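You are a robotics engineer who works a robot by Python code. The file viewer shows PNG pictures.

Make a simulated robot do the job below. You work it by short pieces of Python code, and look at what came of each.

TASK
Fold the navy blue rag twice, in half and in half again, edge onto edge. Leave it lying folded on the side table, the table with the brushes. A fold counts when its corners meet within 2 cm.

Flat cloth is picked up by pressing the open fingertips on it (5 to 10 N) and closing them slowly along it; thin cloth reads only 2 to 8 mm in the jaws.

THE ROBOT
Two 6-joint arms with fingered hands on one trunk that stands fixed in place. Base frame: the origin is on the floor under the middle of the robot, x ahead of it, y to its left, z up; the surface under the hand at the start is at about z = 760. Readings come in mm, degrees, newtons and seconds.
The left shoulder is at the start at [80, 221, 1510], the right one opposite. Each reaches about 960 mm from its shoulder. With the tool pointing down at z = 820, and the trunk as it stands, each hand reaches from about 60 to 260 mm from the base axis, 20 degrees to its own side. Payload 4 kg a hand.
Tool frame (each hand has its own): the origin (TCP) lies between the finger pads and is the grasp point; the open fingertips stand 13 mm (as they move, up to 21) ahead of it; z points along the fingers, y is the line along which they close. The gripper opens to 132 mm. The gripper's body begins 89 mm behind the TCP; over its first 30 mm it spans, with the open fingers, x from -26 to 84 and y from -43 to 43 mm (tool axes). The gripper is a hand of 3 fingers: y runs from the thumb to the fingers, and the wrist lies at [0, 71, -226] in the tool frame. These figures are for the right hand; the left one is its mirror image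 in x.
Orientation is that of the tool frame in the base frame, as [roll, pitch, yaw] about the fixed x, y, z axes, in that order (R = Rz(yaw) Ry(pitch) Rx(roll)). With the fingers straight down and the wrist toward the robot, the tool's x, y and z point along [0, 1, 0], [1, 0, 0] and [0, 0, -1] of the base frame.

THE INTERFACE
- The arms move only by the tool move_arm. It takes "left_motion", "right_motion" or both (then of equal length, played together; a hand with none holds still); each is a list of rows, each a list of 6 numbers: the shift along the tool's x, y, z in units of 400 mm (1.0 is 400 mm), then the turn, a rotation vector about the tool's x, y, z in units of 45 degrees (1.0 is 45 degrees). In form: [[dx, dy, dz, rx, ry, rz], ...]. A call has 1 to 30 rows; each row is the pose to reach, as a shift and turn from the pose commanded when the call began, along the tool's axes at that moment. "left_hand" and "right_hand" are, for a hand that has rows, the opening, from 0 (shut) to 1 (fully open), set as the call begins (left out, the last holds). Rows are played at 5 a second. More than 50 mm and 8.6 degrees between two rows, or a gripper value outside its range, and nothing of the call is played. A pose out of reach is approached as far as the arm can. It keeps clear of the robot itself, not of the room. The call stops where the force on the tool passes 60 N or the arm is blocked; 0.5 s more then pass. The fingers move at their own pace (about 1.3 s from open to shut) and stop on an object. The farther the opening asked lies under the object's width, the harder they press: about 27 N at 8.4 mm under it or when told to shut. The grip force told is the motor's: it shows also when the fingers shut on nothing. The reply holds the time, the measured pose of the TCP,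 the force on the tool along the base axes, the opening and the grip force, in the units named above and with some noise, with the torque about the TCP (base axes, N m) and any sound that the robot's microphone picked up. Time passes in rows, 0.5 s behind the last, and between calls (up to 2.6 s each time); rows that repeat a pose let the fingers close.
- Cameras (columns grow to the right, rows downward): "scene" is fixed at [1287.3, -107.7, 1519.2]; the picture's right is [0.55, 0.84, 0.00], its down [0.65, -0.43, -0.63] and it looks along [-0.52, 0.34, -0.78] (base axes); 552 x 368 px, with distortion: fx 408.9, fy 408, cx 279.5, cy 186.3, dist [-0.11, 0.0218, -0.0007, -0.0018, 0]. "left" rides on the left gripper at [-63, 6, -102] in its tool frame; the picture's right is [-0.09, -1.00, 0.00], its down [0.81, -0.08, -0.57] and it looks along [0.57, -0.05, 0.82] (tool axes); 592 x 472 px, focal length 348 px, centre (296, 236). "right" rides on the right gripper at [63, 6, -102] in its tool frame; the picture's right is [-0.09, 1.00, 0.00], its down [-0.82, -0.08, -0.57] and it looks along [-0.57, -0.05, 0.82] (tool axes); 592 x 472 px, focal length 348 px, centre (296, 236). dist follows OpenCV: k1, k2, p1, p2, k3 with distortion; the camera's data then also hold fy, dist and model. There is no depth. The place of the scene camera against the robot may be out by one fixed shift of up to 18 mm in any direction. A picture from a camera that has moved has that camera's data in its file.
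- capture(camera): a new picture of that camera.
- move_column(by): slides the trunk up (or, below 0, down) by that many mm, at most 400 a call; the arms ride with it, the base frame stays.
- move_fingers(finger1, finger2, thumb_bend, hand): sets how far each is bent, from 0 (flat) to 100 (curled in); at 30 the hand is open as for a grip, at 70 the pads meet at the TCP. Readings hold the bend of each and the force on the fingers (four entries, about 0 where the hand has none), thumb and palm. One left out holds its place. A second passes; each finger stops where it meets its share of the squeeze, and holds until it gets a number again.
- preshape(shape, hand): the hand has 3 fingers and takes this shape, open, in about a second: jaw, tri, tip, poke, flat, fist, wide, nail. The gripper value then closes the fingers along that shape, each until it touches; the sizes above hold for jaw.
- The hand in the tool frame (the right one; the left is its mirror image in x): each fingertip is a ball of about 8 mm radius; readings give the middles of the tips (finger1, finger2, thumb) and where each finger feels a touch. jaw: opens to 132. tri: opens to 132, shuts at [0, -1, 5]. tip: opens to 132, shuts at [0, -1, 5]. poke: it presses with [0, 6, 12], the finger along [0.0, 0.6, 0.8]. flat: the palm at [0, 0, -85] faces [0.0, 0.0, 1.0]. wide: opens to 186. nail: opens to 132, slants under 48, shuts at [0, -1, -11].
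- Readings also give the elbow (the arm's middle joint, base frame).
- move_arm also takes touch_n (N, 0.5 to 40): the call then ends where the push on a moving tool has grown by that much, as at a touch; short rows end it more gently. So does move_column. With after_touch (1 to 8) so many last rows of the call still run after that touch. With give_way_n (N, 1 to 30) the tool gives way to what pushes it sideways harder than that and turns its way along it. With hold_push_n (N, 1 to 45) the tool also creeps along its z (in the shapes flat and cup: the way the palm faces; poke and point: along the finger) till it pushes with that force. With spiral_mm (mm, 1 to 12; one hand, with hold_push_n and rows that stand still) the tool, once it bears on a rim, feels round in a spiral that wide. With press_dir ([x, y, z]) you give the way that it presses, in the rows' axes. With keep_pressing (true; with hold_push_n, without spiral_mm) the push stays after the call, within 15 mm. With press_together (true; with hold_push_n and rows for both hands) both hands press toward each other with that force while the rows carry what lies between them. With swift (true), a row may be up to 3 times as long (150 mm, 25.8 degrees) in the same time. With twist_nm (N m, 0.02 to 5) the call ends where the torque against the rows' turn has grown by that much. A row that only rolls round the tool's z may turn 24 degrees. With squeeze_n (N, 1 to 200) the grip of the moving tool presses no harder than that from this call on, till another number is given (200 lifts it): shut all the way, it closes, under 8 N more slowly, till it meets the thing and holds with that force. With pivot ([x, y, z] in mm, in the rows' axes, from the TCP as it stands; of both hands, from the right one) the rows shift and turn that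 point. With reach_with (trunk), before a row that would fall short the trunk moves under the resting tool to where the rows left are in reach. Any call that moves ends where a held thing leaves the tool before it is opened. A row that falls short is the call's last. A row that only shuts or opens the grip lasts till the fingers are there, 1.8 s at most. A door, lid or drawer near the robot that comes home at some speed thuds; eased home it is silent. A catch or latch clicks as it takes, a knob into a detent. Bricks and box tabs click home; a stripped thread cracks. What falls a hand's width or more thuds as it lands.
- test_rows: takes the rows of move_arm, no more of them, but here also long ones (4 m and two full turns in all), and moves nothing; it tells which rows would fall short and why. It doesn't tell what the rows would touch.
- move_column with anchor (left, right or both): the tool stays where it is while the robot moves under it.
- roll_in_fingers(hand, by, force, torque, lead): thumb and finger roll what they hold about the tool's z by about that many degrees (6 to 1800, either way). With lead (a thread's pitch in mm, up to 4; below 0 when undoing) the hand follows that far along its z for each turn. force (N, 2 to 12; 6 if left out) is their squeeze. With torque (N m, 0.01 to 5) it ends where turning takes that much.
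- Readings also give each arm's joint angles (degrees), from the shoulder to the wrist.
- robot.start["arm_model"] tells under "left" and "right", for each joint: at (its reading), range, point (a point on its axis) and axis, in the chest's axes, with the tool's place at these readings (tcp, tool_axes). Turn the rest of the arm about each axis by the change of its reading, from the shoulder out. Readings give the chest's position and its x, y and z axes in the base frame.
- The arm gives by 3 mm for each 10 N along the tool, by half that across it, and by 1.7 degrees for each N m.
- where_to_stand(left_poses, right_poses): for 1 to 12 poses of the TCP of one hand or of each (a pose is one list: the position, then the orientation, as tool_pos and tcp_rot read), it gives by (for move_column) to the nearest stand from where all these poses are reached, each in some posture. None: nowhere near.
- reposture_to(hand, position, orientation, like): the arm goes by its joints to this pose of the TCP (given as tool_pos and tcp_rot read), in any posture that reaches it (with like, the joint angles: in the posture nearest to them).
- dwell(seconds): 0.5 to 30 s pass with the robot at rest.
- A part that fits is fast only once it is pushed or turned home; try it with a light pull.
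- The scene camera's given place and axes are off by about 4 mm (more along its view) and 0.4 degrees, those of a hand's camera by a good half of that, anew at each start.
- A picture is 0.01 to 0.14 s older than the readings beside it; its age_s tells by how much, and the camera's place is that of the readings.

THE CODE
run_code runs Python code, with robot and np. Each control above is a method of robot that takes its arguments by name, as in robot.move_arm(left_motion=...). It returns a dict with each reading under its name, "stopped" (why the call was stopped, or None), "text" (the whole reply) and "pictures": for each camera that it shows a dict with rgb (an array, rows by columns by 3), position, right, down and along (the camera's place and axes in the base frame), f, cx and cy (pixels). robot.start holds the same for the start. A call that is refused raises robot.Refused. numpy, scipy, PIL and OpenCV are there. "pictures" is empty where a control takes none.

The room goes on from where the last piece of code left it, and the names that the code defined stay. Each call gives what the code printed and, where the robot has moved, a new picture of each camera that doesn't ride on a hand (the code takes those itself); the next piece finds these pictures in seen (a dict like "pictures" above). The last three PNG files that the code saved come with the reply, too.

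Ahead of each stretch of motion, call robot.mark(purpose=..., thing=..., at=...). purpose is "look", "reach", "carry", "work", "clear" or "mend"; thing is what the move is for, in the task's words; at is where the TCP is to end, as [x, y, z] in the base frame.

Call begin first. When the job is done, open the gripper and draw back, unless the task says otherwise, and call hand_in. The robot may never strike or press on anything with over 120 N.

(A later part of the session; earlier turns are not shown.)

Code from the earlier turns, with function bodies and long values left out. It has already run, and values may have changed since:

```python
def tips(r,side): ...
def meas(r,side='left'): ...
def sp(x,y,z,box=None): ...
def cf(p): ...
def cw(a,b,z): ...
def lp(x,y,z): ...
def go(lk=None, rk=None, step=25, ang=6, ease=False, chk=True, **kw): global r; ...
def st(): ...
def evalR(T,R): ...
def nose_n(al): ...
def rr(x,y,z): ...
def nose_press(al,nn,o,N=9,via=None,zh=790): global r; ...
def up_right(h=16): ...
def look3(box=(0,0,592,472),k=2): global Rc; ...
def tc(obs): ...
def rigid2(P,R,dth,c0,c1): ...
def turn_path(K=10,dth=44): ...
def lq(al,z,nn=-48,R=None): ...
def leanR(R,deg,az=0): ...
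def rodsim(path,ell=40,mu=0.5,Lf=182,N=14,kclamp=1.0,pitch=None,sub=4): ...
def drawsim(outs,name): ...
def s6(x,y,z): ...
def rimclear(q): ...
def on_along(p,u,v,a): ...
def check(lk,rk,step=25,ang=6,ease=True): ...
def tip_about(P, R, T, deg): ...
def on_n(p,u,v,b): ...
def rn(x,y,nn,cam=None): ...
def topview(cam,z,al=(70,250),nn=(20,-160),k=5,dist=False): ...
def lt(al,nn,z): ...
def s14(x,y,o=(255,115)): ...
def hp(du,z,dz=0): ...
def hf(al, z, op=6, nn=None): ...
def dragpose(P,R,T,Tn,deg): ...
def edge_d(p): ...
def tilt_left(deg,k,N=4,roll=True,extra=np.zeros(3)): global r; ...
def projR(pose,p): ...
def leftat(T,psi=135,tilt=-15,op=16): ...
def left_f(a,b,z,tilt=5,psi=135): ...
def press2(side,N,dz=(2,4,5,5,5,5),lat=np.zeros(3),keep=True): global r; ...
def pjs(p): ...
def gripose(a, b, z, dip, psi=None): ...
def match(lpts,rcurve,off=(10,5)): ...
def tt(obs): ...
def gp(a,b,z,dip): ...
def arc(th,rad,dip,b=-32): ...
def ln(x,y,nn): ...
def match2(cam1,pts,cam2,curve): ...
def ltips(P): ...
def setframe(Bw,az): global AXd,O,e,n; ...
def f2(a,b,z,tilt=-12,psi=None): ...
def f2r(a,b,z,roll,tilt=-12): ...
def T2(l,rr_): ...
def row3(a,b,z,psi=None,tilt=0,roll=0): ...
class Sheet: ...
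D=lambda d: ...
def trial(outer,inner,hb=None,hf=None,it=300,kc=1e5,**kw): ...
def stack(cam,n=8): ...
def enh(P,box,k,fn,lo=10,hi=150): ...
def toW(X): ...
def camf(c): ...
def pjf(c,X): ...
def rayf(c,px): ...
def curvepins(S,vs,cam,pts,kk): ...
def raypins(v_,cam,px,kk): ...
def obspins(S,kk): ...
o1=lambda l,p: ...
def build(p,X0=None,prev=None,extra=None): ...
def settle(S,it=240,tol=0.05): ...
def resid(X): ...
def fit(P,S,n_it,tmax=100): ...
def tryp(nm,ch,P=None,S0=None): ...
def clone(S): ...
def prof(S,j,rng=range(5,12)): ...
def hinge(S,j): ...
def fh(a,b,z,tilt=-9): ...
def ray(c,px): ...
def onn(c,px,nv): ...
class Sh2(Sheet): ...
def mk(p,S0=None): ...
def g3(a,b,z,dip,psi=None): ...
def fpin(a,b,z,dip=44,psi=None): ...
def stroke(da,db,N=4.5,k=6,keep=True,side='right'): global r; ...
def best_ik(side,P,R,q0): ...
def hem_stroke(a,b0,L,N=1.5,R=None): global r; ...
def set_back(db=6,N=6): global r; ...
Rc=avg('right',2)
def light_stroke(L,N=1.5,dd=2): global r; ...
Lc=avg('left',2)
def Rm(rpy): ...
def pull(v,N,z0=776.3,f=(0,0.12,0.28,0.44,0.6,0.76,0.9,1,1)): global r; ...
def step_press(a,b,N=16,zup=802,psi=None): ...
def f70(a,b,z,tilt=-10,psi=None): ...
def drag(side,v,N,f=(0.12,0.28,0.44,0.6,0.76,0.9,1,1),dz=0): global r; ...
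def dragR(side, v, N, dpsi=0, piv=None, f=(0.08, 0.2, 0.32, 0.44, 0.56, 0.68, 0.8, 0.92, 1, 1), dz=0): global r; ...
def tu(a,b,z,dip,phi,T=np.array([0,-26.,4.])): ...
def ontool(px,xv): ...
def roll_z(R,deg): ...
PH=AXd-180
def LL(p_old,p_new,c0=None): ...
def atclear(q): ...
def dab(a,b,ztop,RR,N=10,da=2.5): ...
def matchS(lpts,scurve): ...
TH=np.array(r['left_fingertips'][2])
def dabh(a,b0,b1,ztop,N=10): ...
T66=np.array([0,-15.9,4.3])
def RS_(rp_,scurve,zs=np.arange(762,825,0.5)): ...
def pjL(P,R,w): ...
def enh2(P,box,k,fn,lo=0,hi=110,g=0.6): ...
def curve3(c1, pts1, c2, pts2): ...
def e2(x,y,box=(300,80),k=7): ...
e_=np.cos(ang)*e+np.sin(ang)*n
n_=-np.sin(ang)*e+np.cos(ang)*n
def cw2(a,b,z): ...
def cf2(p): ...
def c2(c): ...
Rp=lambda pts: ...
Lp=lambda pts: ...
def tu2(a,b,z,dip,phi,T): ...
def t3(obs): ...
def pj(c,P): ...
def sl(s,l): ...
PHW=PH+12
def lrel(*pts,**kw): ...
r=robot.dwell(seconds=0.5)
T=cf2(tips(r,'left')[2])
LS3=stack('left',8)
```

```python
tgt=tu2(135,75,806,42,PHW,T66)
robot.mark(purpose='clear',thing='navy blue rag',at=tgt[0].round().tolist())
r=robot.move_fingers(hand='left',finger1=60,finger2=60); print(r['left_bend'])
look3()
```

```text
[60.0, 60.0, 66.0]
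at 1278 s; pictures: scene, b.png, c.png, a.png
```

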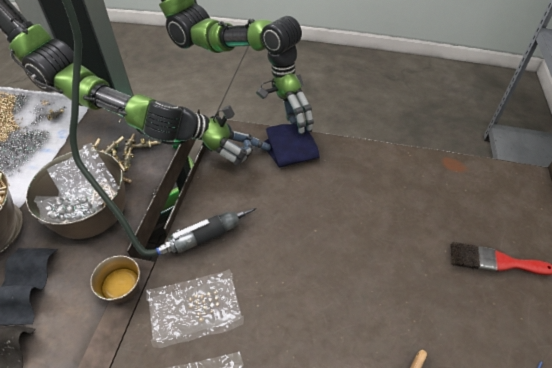

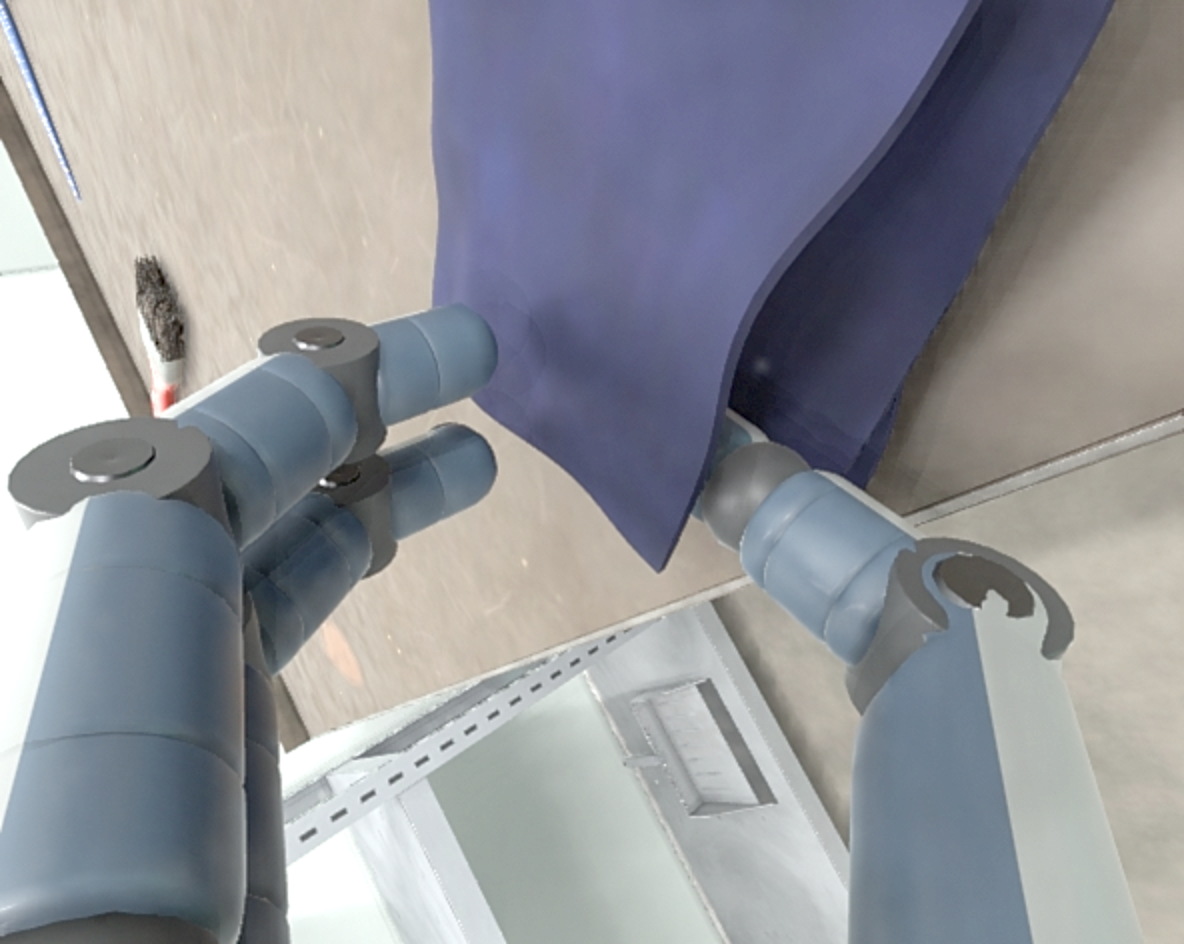

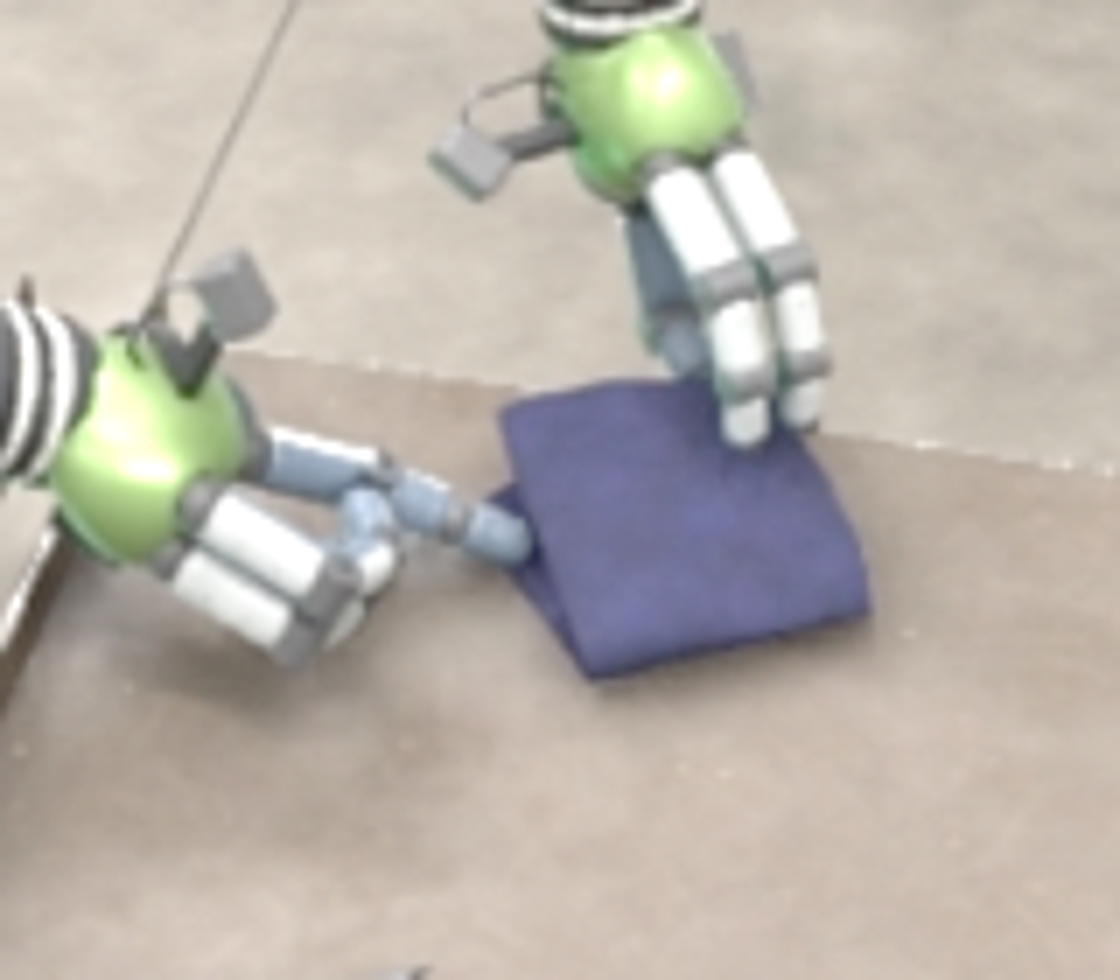

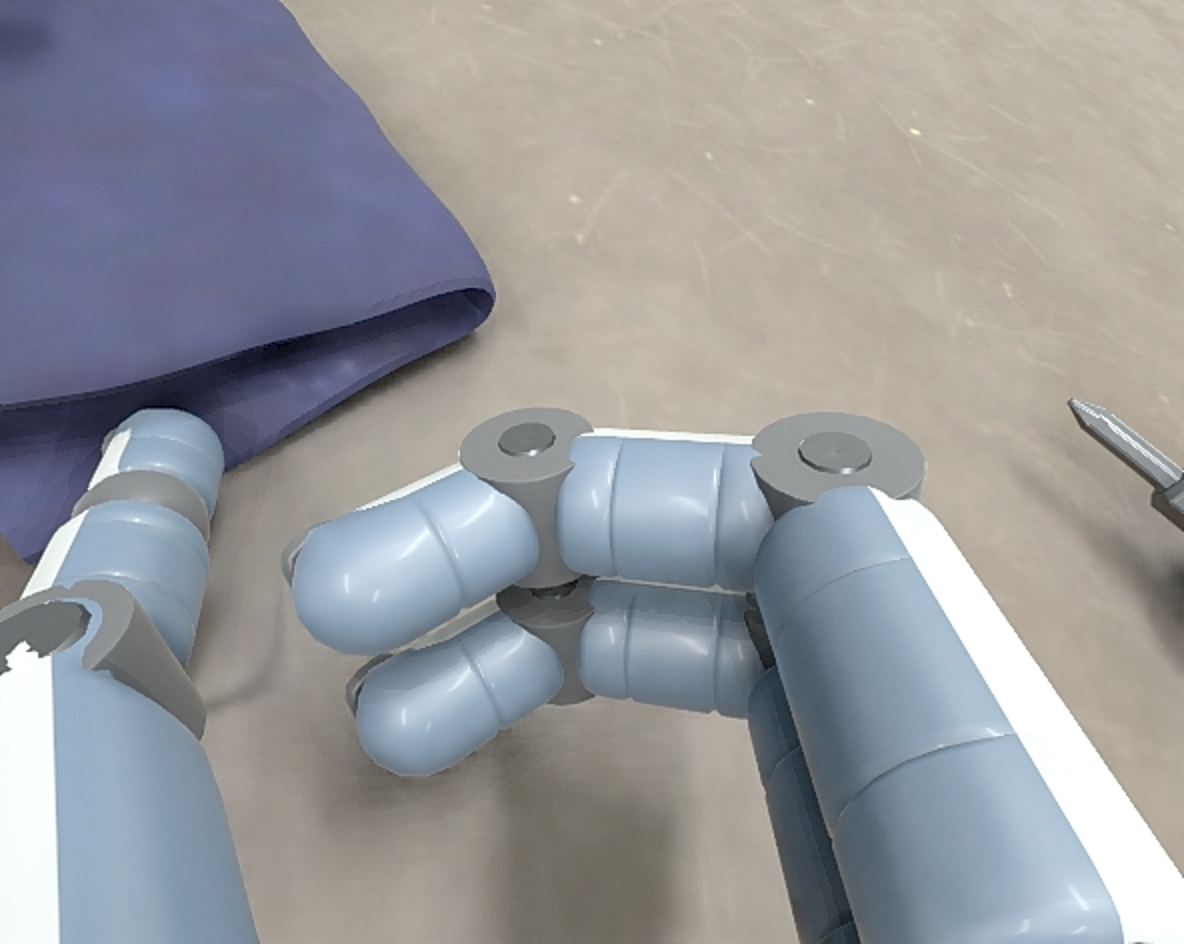

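```python
T=cf2(tips(r,'left')[2])
lrel((T[0]+14,T[1]-1,783),(T[0]+28,T[1]-2,786),(T[0]+42,T[1]-6,795),(135,78,808),step=8)
look3()
```

```text
t 1280.4 None L [[116.1, -64.3, 837.2], [120.6, -40.5, 836.8], [145.4, -57.5, 808.0]] [-0.5, 0.0, 0.2] R thumb [76.0, -117.3, 772.1] [-1.0, -0.7, 5.9]
L2 [[106.1, 64.2, 837.2], [105.5, 88.4, 836.8], [133.3, 76.9, 808.0]]
at 1280 s; pictures: scene, b.png, c.png, a.png
```

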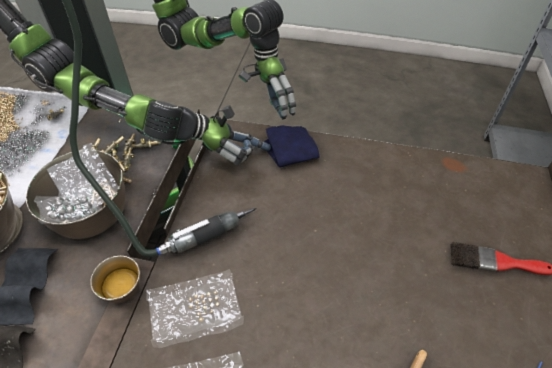

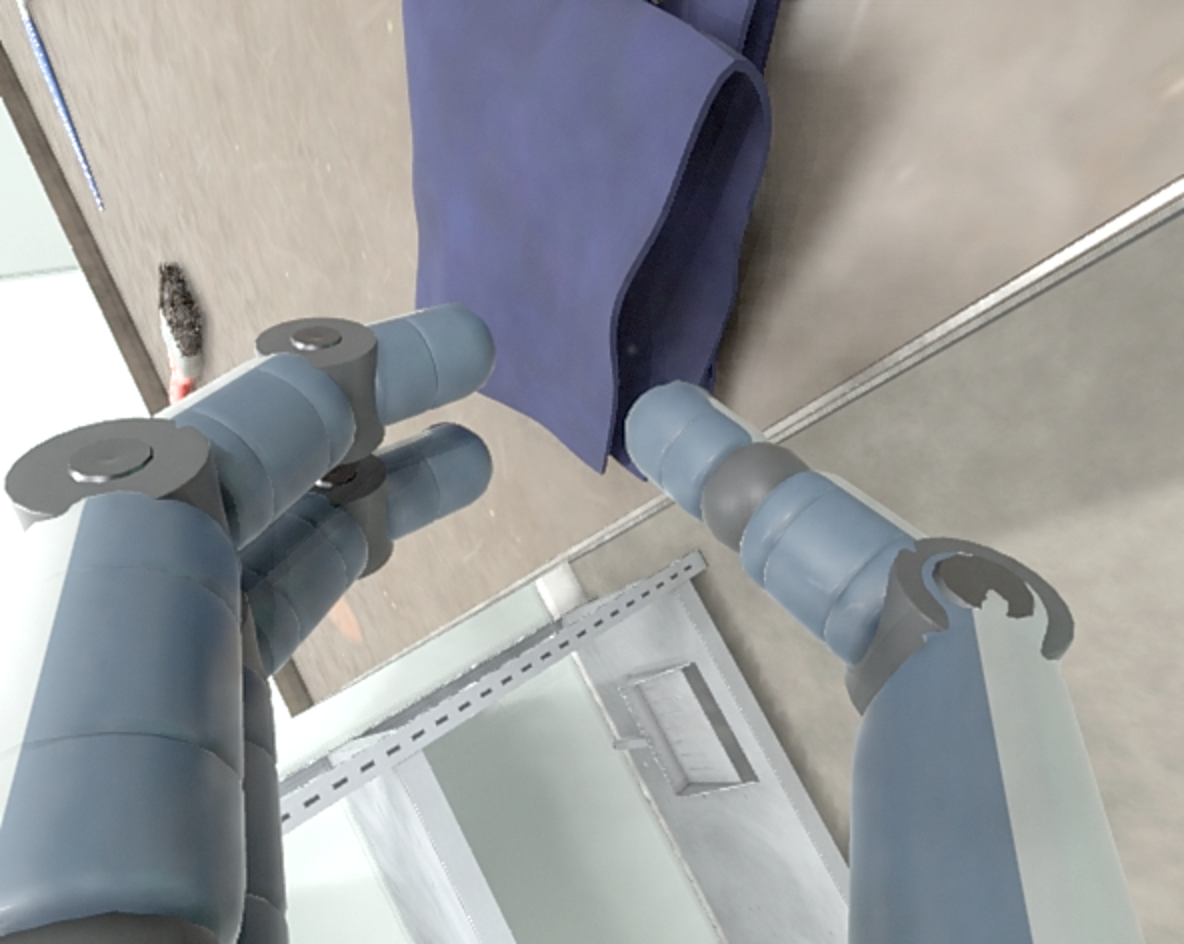

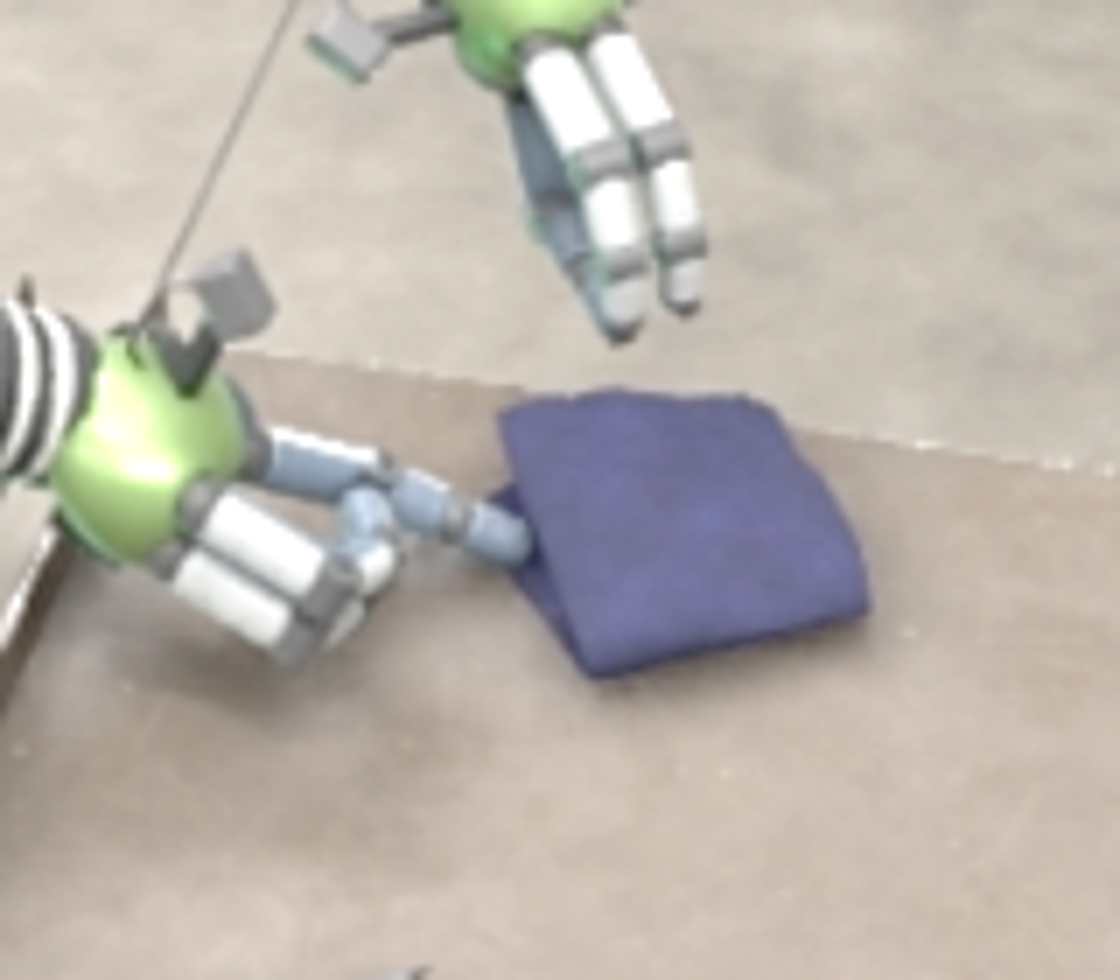

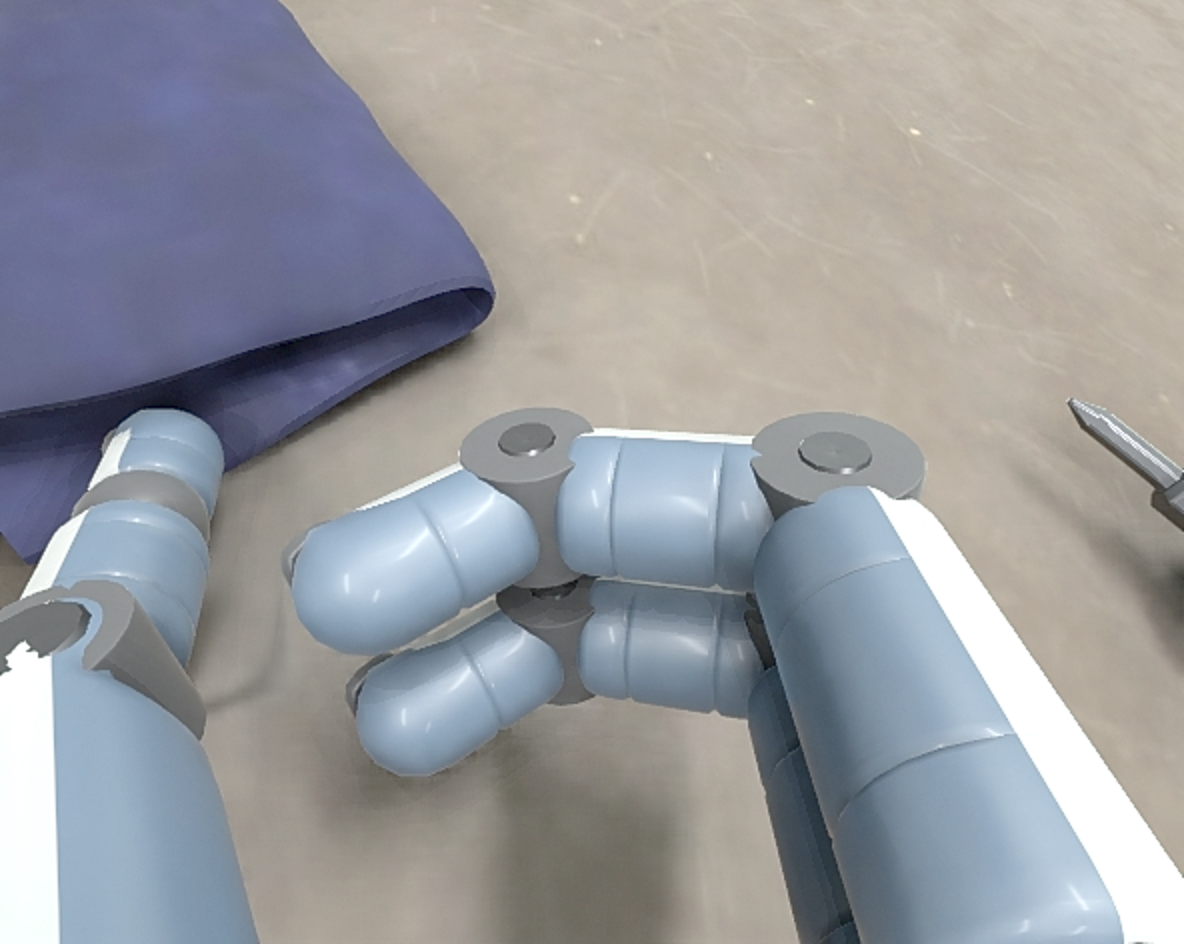

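```python
print('NR',sl((498,412),(742,60)),'C',sl((770,408),(603,473)))
L_a=stack('left',8)
tgt=tu2(118,140,822,42,PH-58,TH)
robot.mark(purpose='look',thing='navy blue rag',at=tgt[0].round().tolist())
go([tu2(135,105,820,42,PH-22,TH),tgt],None,step=20,ang=8,left_hand=0.36)
look3(); L_b=stack('left',10); enh2(L_b,(300,70,440,210),7,'a.png',hi=130)
```

```text
NR ([121.1, 21.7, 791.7], 1.1) C ([91.7, 121.9, 780.3], 0.6)
rows 10 err 0.0 gap 78.0 hose 94.0 low 885.0
t 1283.0 None L [[132.5, -36.0, 868.5], [112.7, -23.7, 868.3], [145.9, 7.3, 821.5]] [0.1, 0.7, -0.1] R thumb [76.0, -117.3, 772.0] [-0.8, -1.0, 6.5]
at 1283 s; pictures: scene, b.png, c.png, a.png
```

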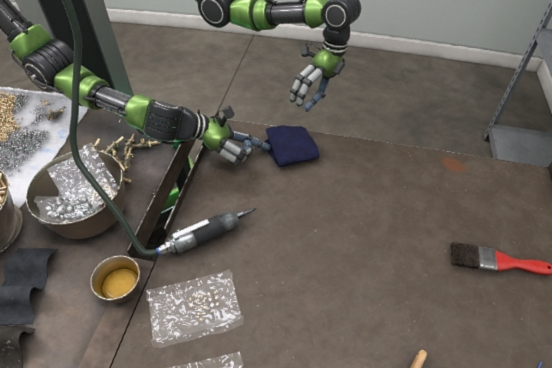

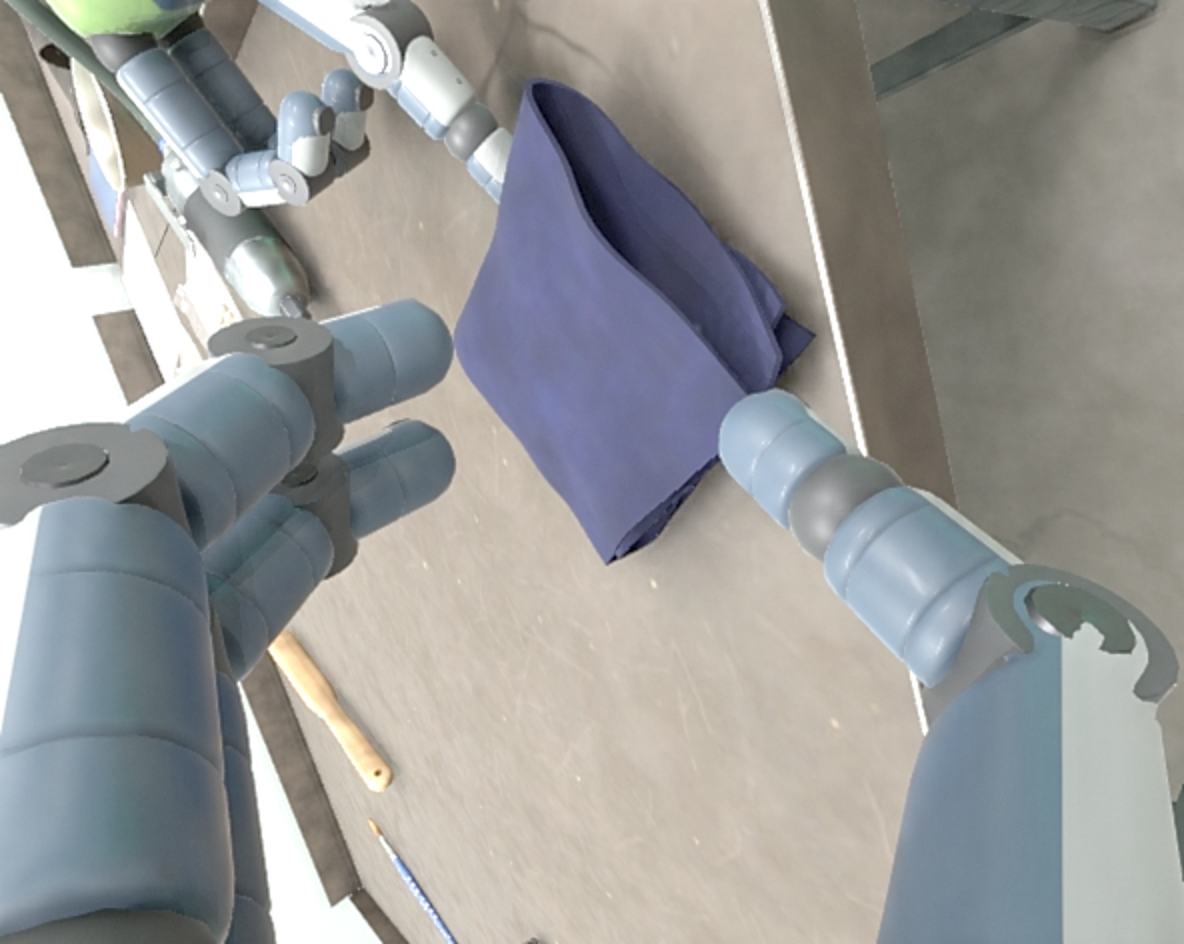

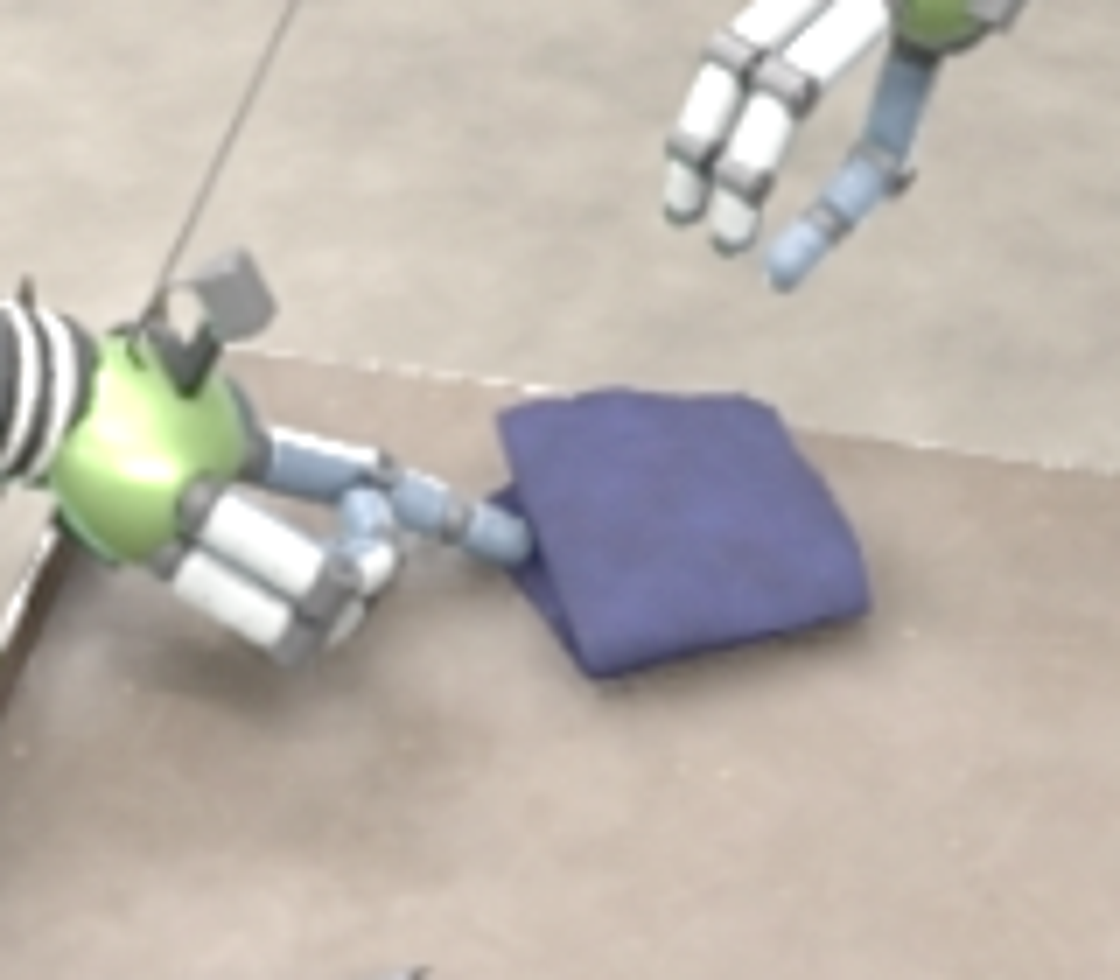

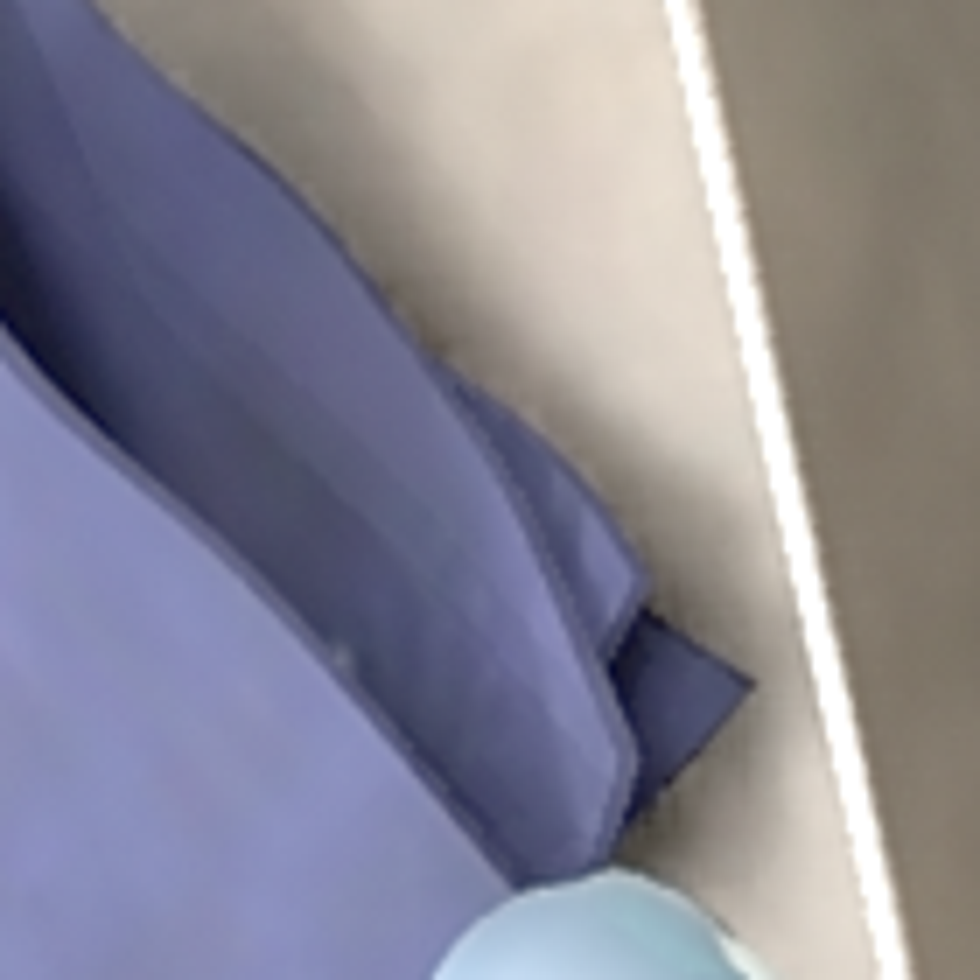

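```python
b_=(300,70)
pd,pa,pb=e2(630,755,b_),e2(645,578,b_),e2(755,683,b_)
print('D',sl((742,396),pd),[c2(lp(*pd,z)).tolist() for z in (776,778,780)])
print('A',[c2(lp(*pa,z)).tolist() for z in (770,772,774)])
print('B',[c2(lp(*pb,z)).tolist() for z in (762,764)],edge_d(cw(*lp(*pb,763))))
print('NR',t3([(L_a,(742,60)),(Lc,(533,80))]))
enh2(L_a,(270,170,370,260),9,'a.png',hi=130)
```

```text
D ([104.1, 116.0, 777.7], 0.1) [[103.0, 115.3, 776.0], [104.3, 116.0, 778.0], [105.5, 116.8, 780.0]]
A [[110.2, 106.3, 770.0], [111.3, 107.2, 772.0], [112.5, 108.0, 774.0]]
B [[105.4, 114.9, 762.0], [106.6, 115.6, 764.0]] 7.656502871377781
NR ([120.5, 20.7, 791.1], [0.4, 0.4])
at 1283 s; pictures: a.png
```

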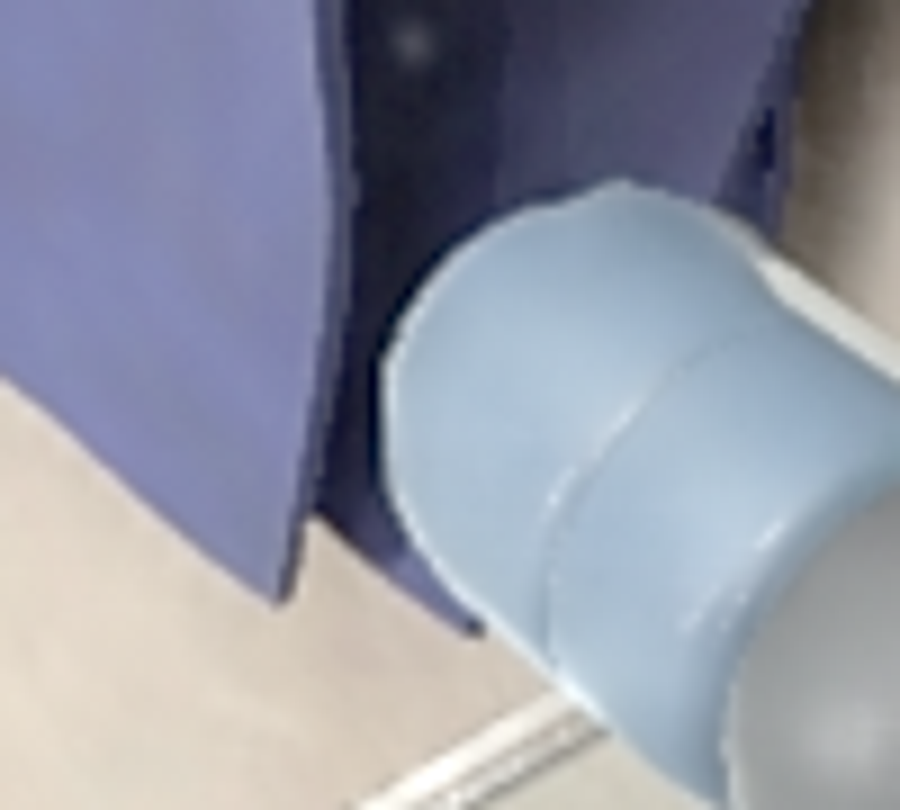

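```python
PHW=PH+3
tgt=tu2(76,95,782.5,42,PHW,T66)
robot.mark(purpose='mend',thing='navy blue rag',at=tgt[0].round().tolist())
go([tu2(138,108,815,42,PH-25,T66),tu2(130,82,797,42,PHW,T66)],None,step=18,ang=8)
r=robot.move_fingers(hand='left',thumb_bend=66); print(r['left_bend'],r['left_fingertips'])
lrel((116,81,786),(103,84,783),step=8)
look3()
```

```text
rows 9 err 0.0 gap 65.0 hose 94.0 low 885.0
t 1285.6 None L [[110.3, -61.3, 830.6], [111.6, -38.0, 830.5], [154.7, -52.0, 783.7]] [0.4, -0.6, -0.2] R thumb [76.2, -117.8, 771.9] [0.1, -0.4, 6.6]
[56.0, 56.0, 66.0] [[-11.8, 31.0, 5.5], [11.5, 30.9, 5.6], [0.0, -15.5, 4.0]]
t 1288.6 None L [[84.8, -55.2, 816.5], [86.0, -31.9, 816.4], [117.5, -45.1, 782.9]] [0.3, -0.2, 0.2] R thumb [76.4, -118.2, 771.9] [-0.6, -0.7, 5.5]
L2 [[73.6, 66.6, 816.5], [69.9, 89.6, 816.4], [103.4, 83.3, 782.9]]
at 1289 s; pictures: scene, b.png, c.png, a.png
```

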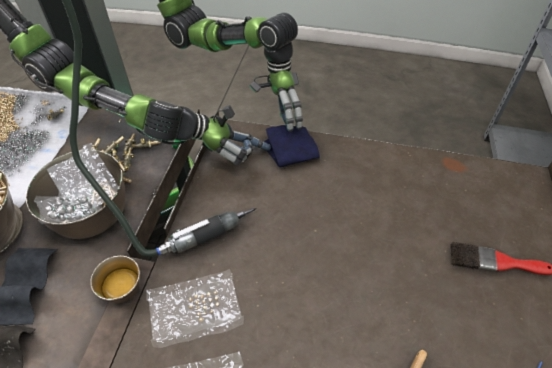

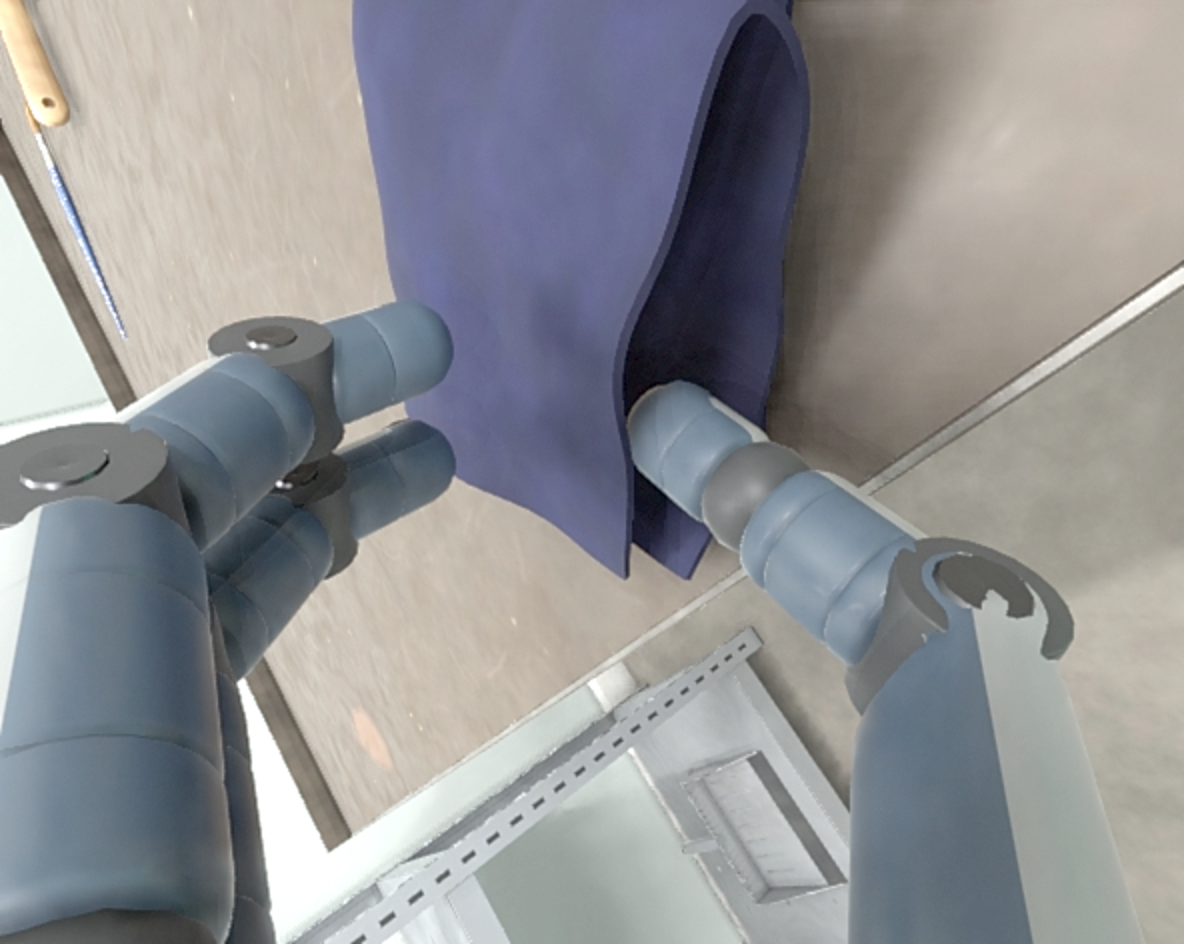

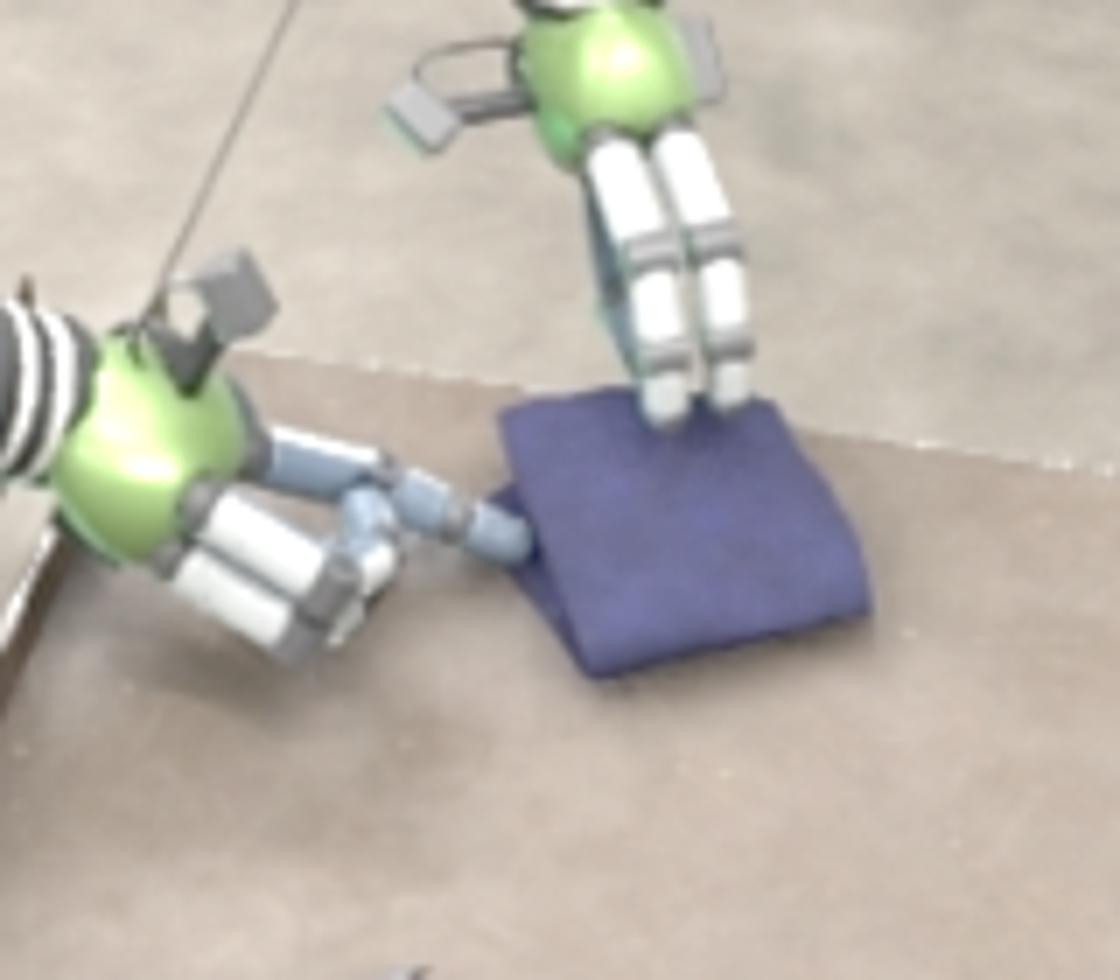

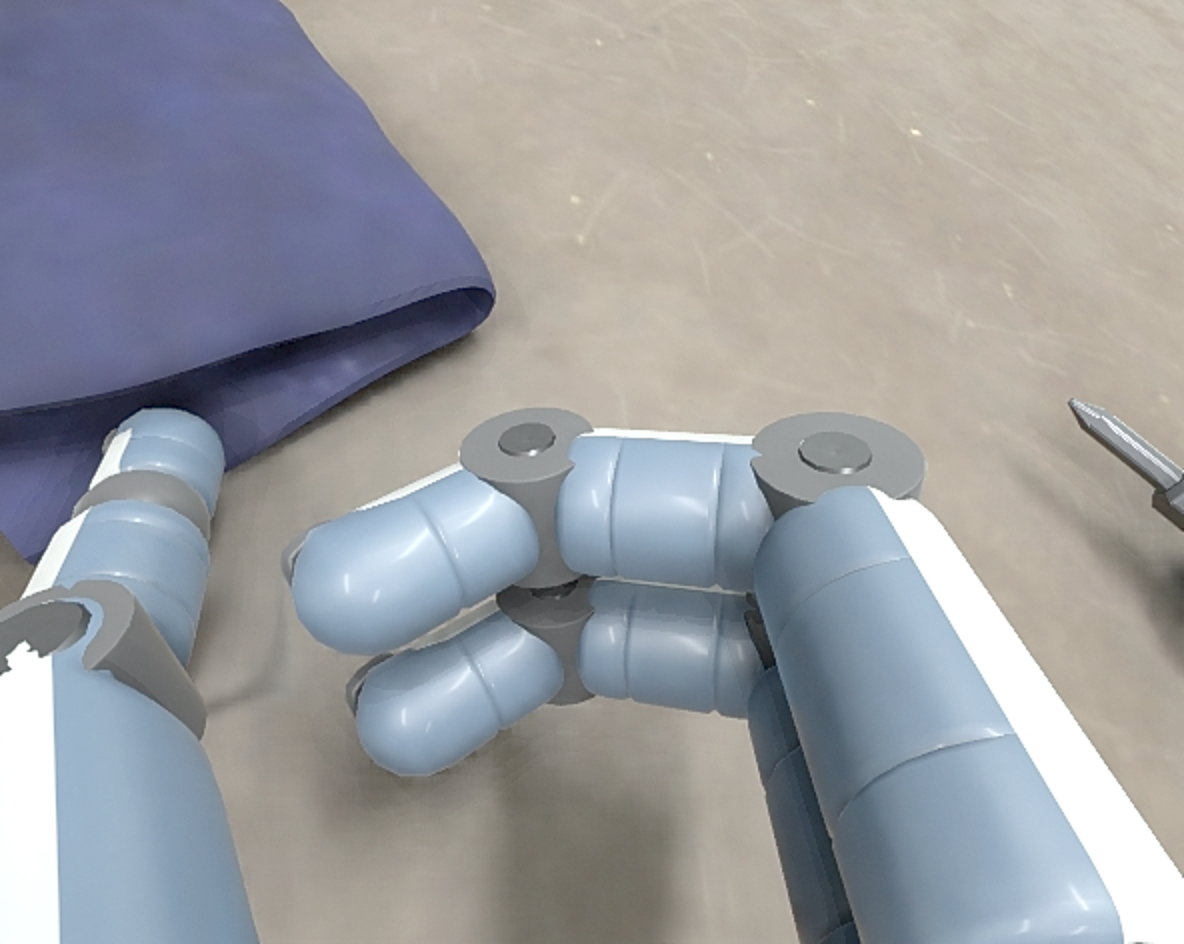

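```python
lrel((90,87,782),(81,91,782),(75.5,94.5,782.3))
r=robot.move_fingers(hand='left',finger1=81,finger2=81); r=robot.dwell(seconds=0.5); print(r['left_fingertips'],r['left_bend'],r['left_finger forces']); st()
print('L2',[cf2(t).tolist() for t in tips(r,'left')])
look3()
```

```text
t 1290.2 None L [[59.9, -38.0, 815.2], [61.1, -14.8, 815.1], [92.6, -27.9, 781.6]] [0.4, 0.0, -1.0] R thumb [76.4, -118.2, 771.9] [0.2, -0.5, 6.0]
L2 [[45.7, 78.2, 815.2], [42.0, 101.2, 815.1], [75.6, 94.9, 781.6]]
[[-11.6, -8.7, -9.2], [12.0, -8.3, -9.5], [0.2, -17.1, 4.9]] [80.0, 80.0, 66.0] [0.0, 0.0, 0.1, 0.1, 0.1, 0.0]
t 1292.1 None L [[97.1, -39.7, 795.6], [98.3, -16.1, 796.1], [92.8, -27.7, 780.0]] [1.3, 0.1, -0.5] R thumb [76.4, -118.2, 771.9] [0.0, -0.8, 6.9]
L2 [[82.4, 84.3, 795.6], [78.7, 107.6, 796.1], [75.7, 95.1, 780.0]]
at 1292 s; pictures: scene, b.png, c.png, a.png
```

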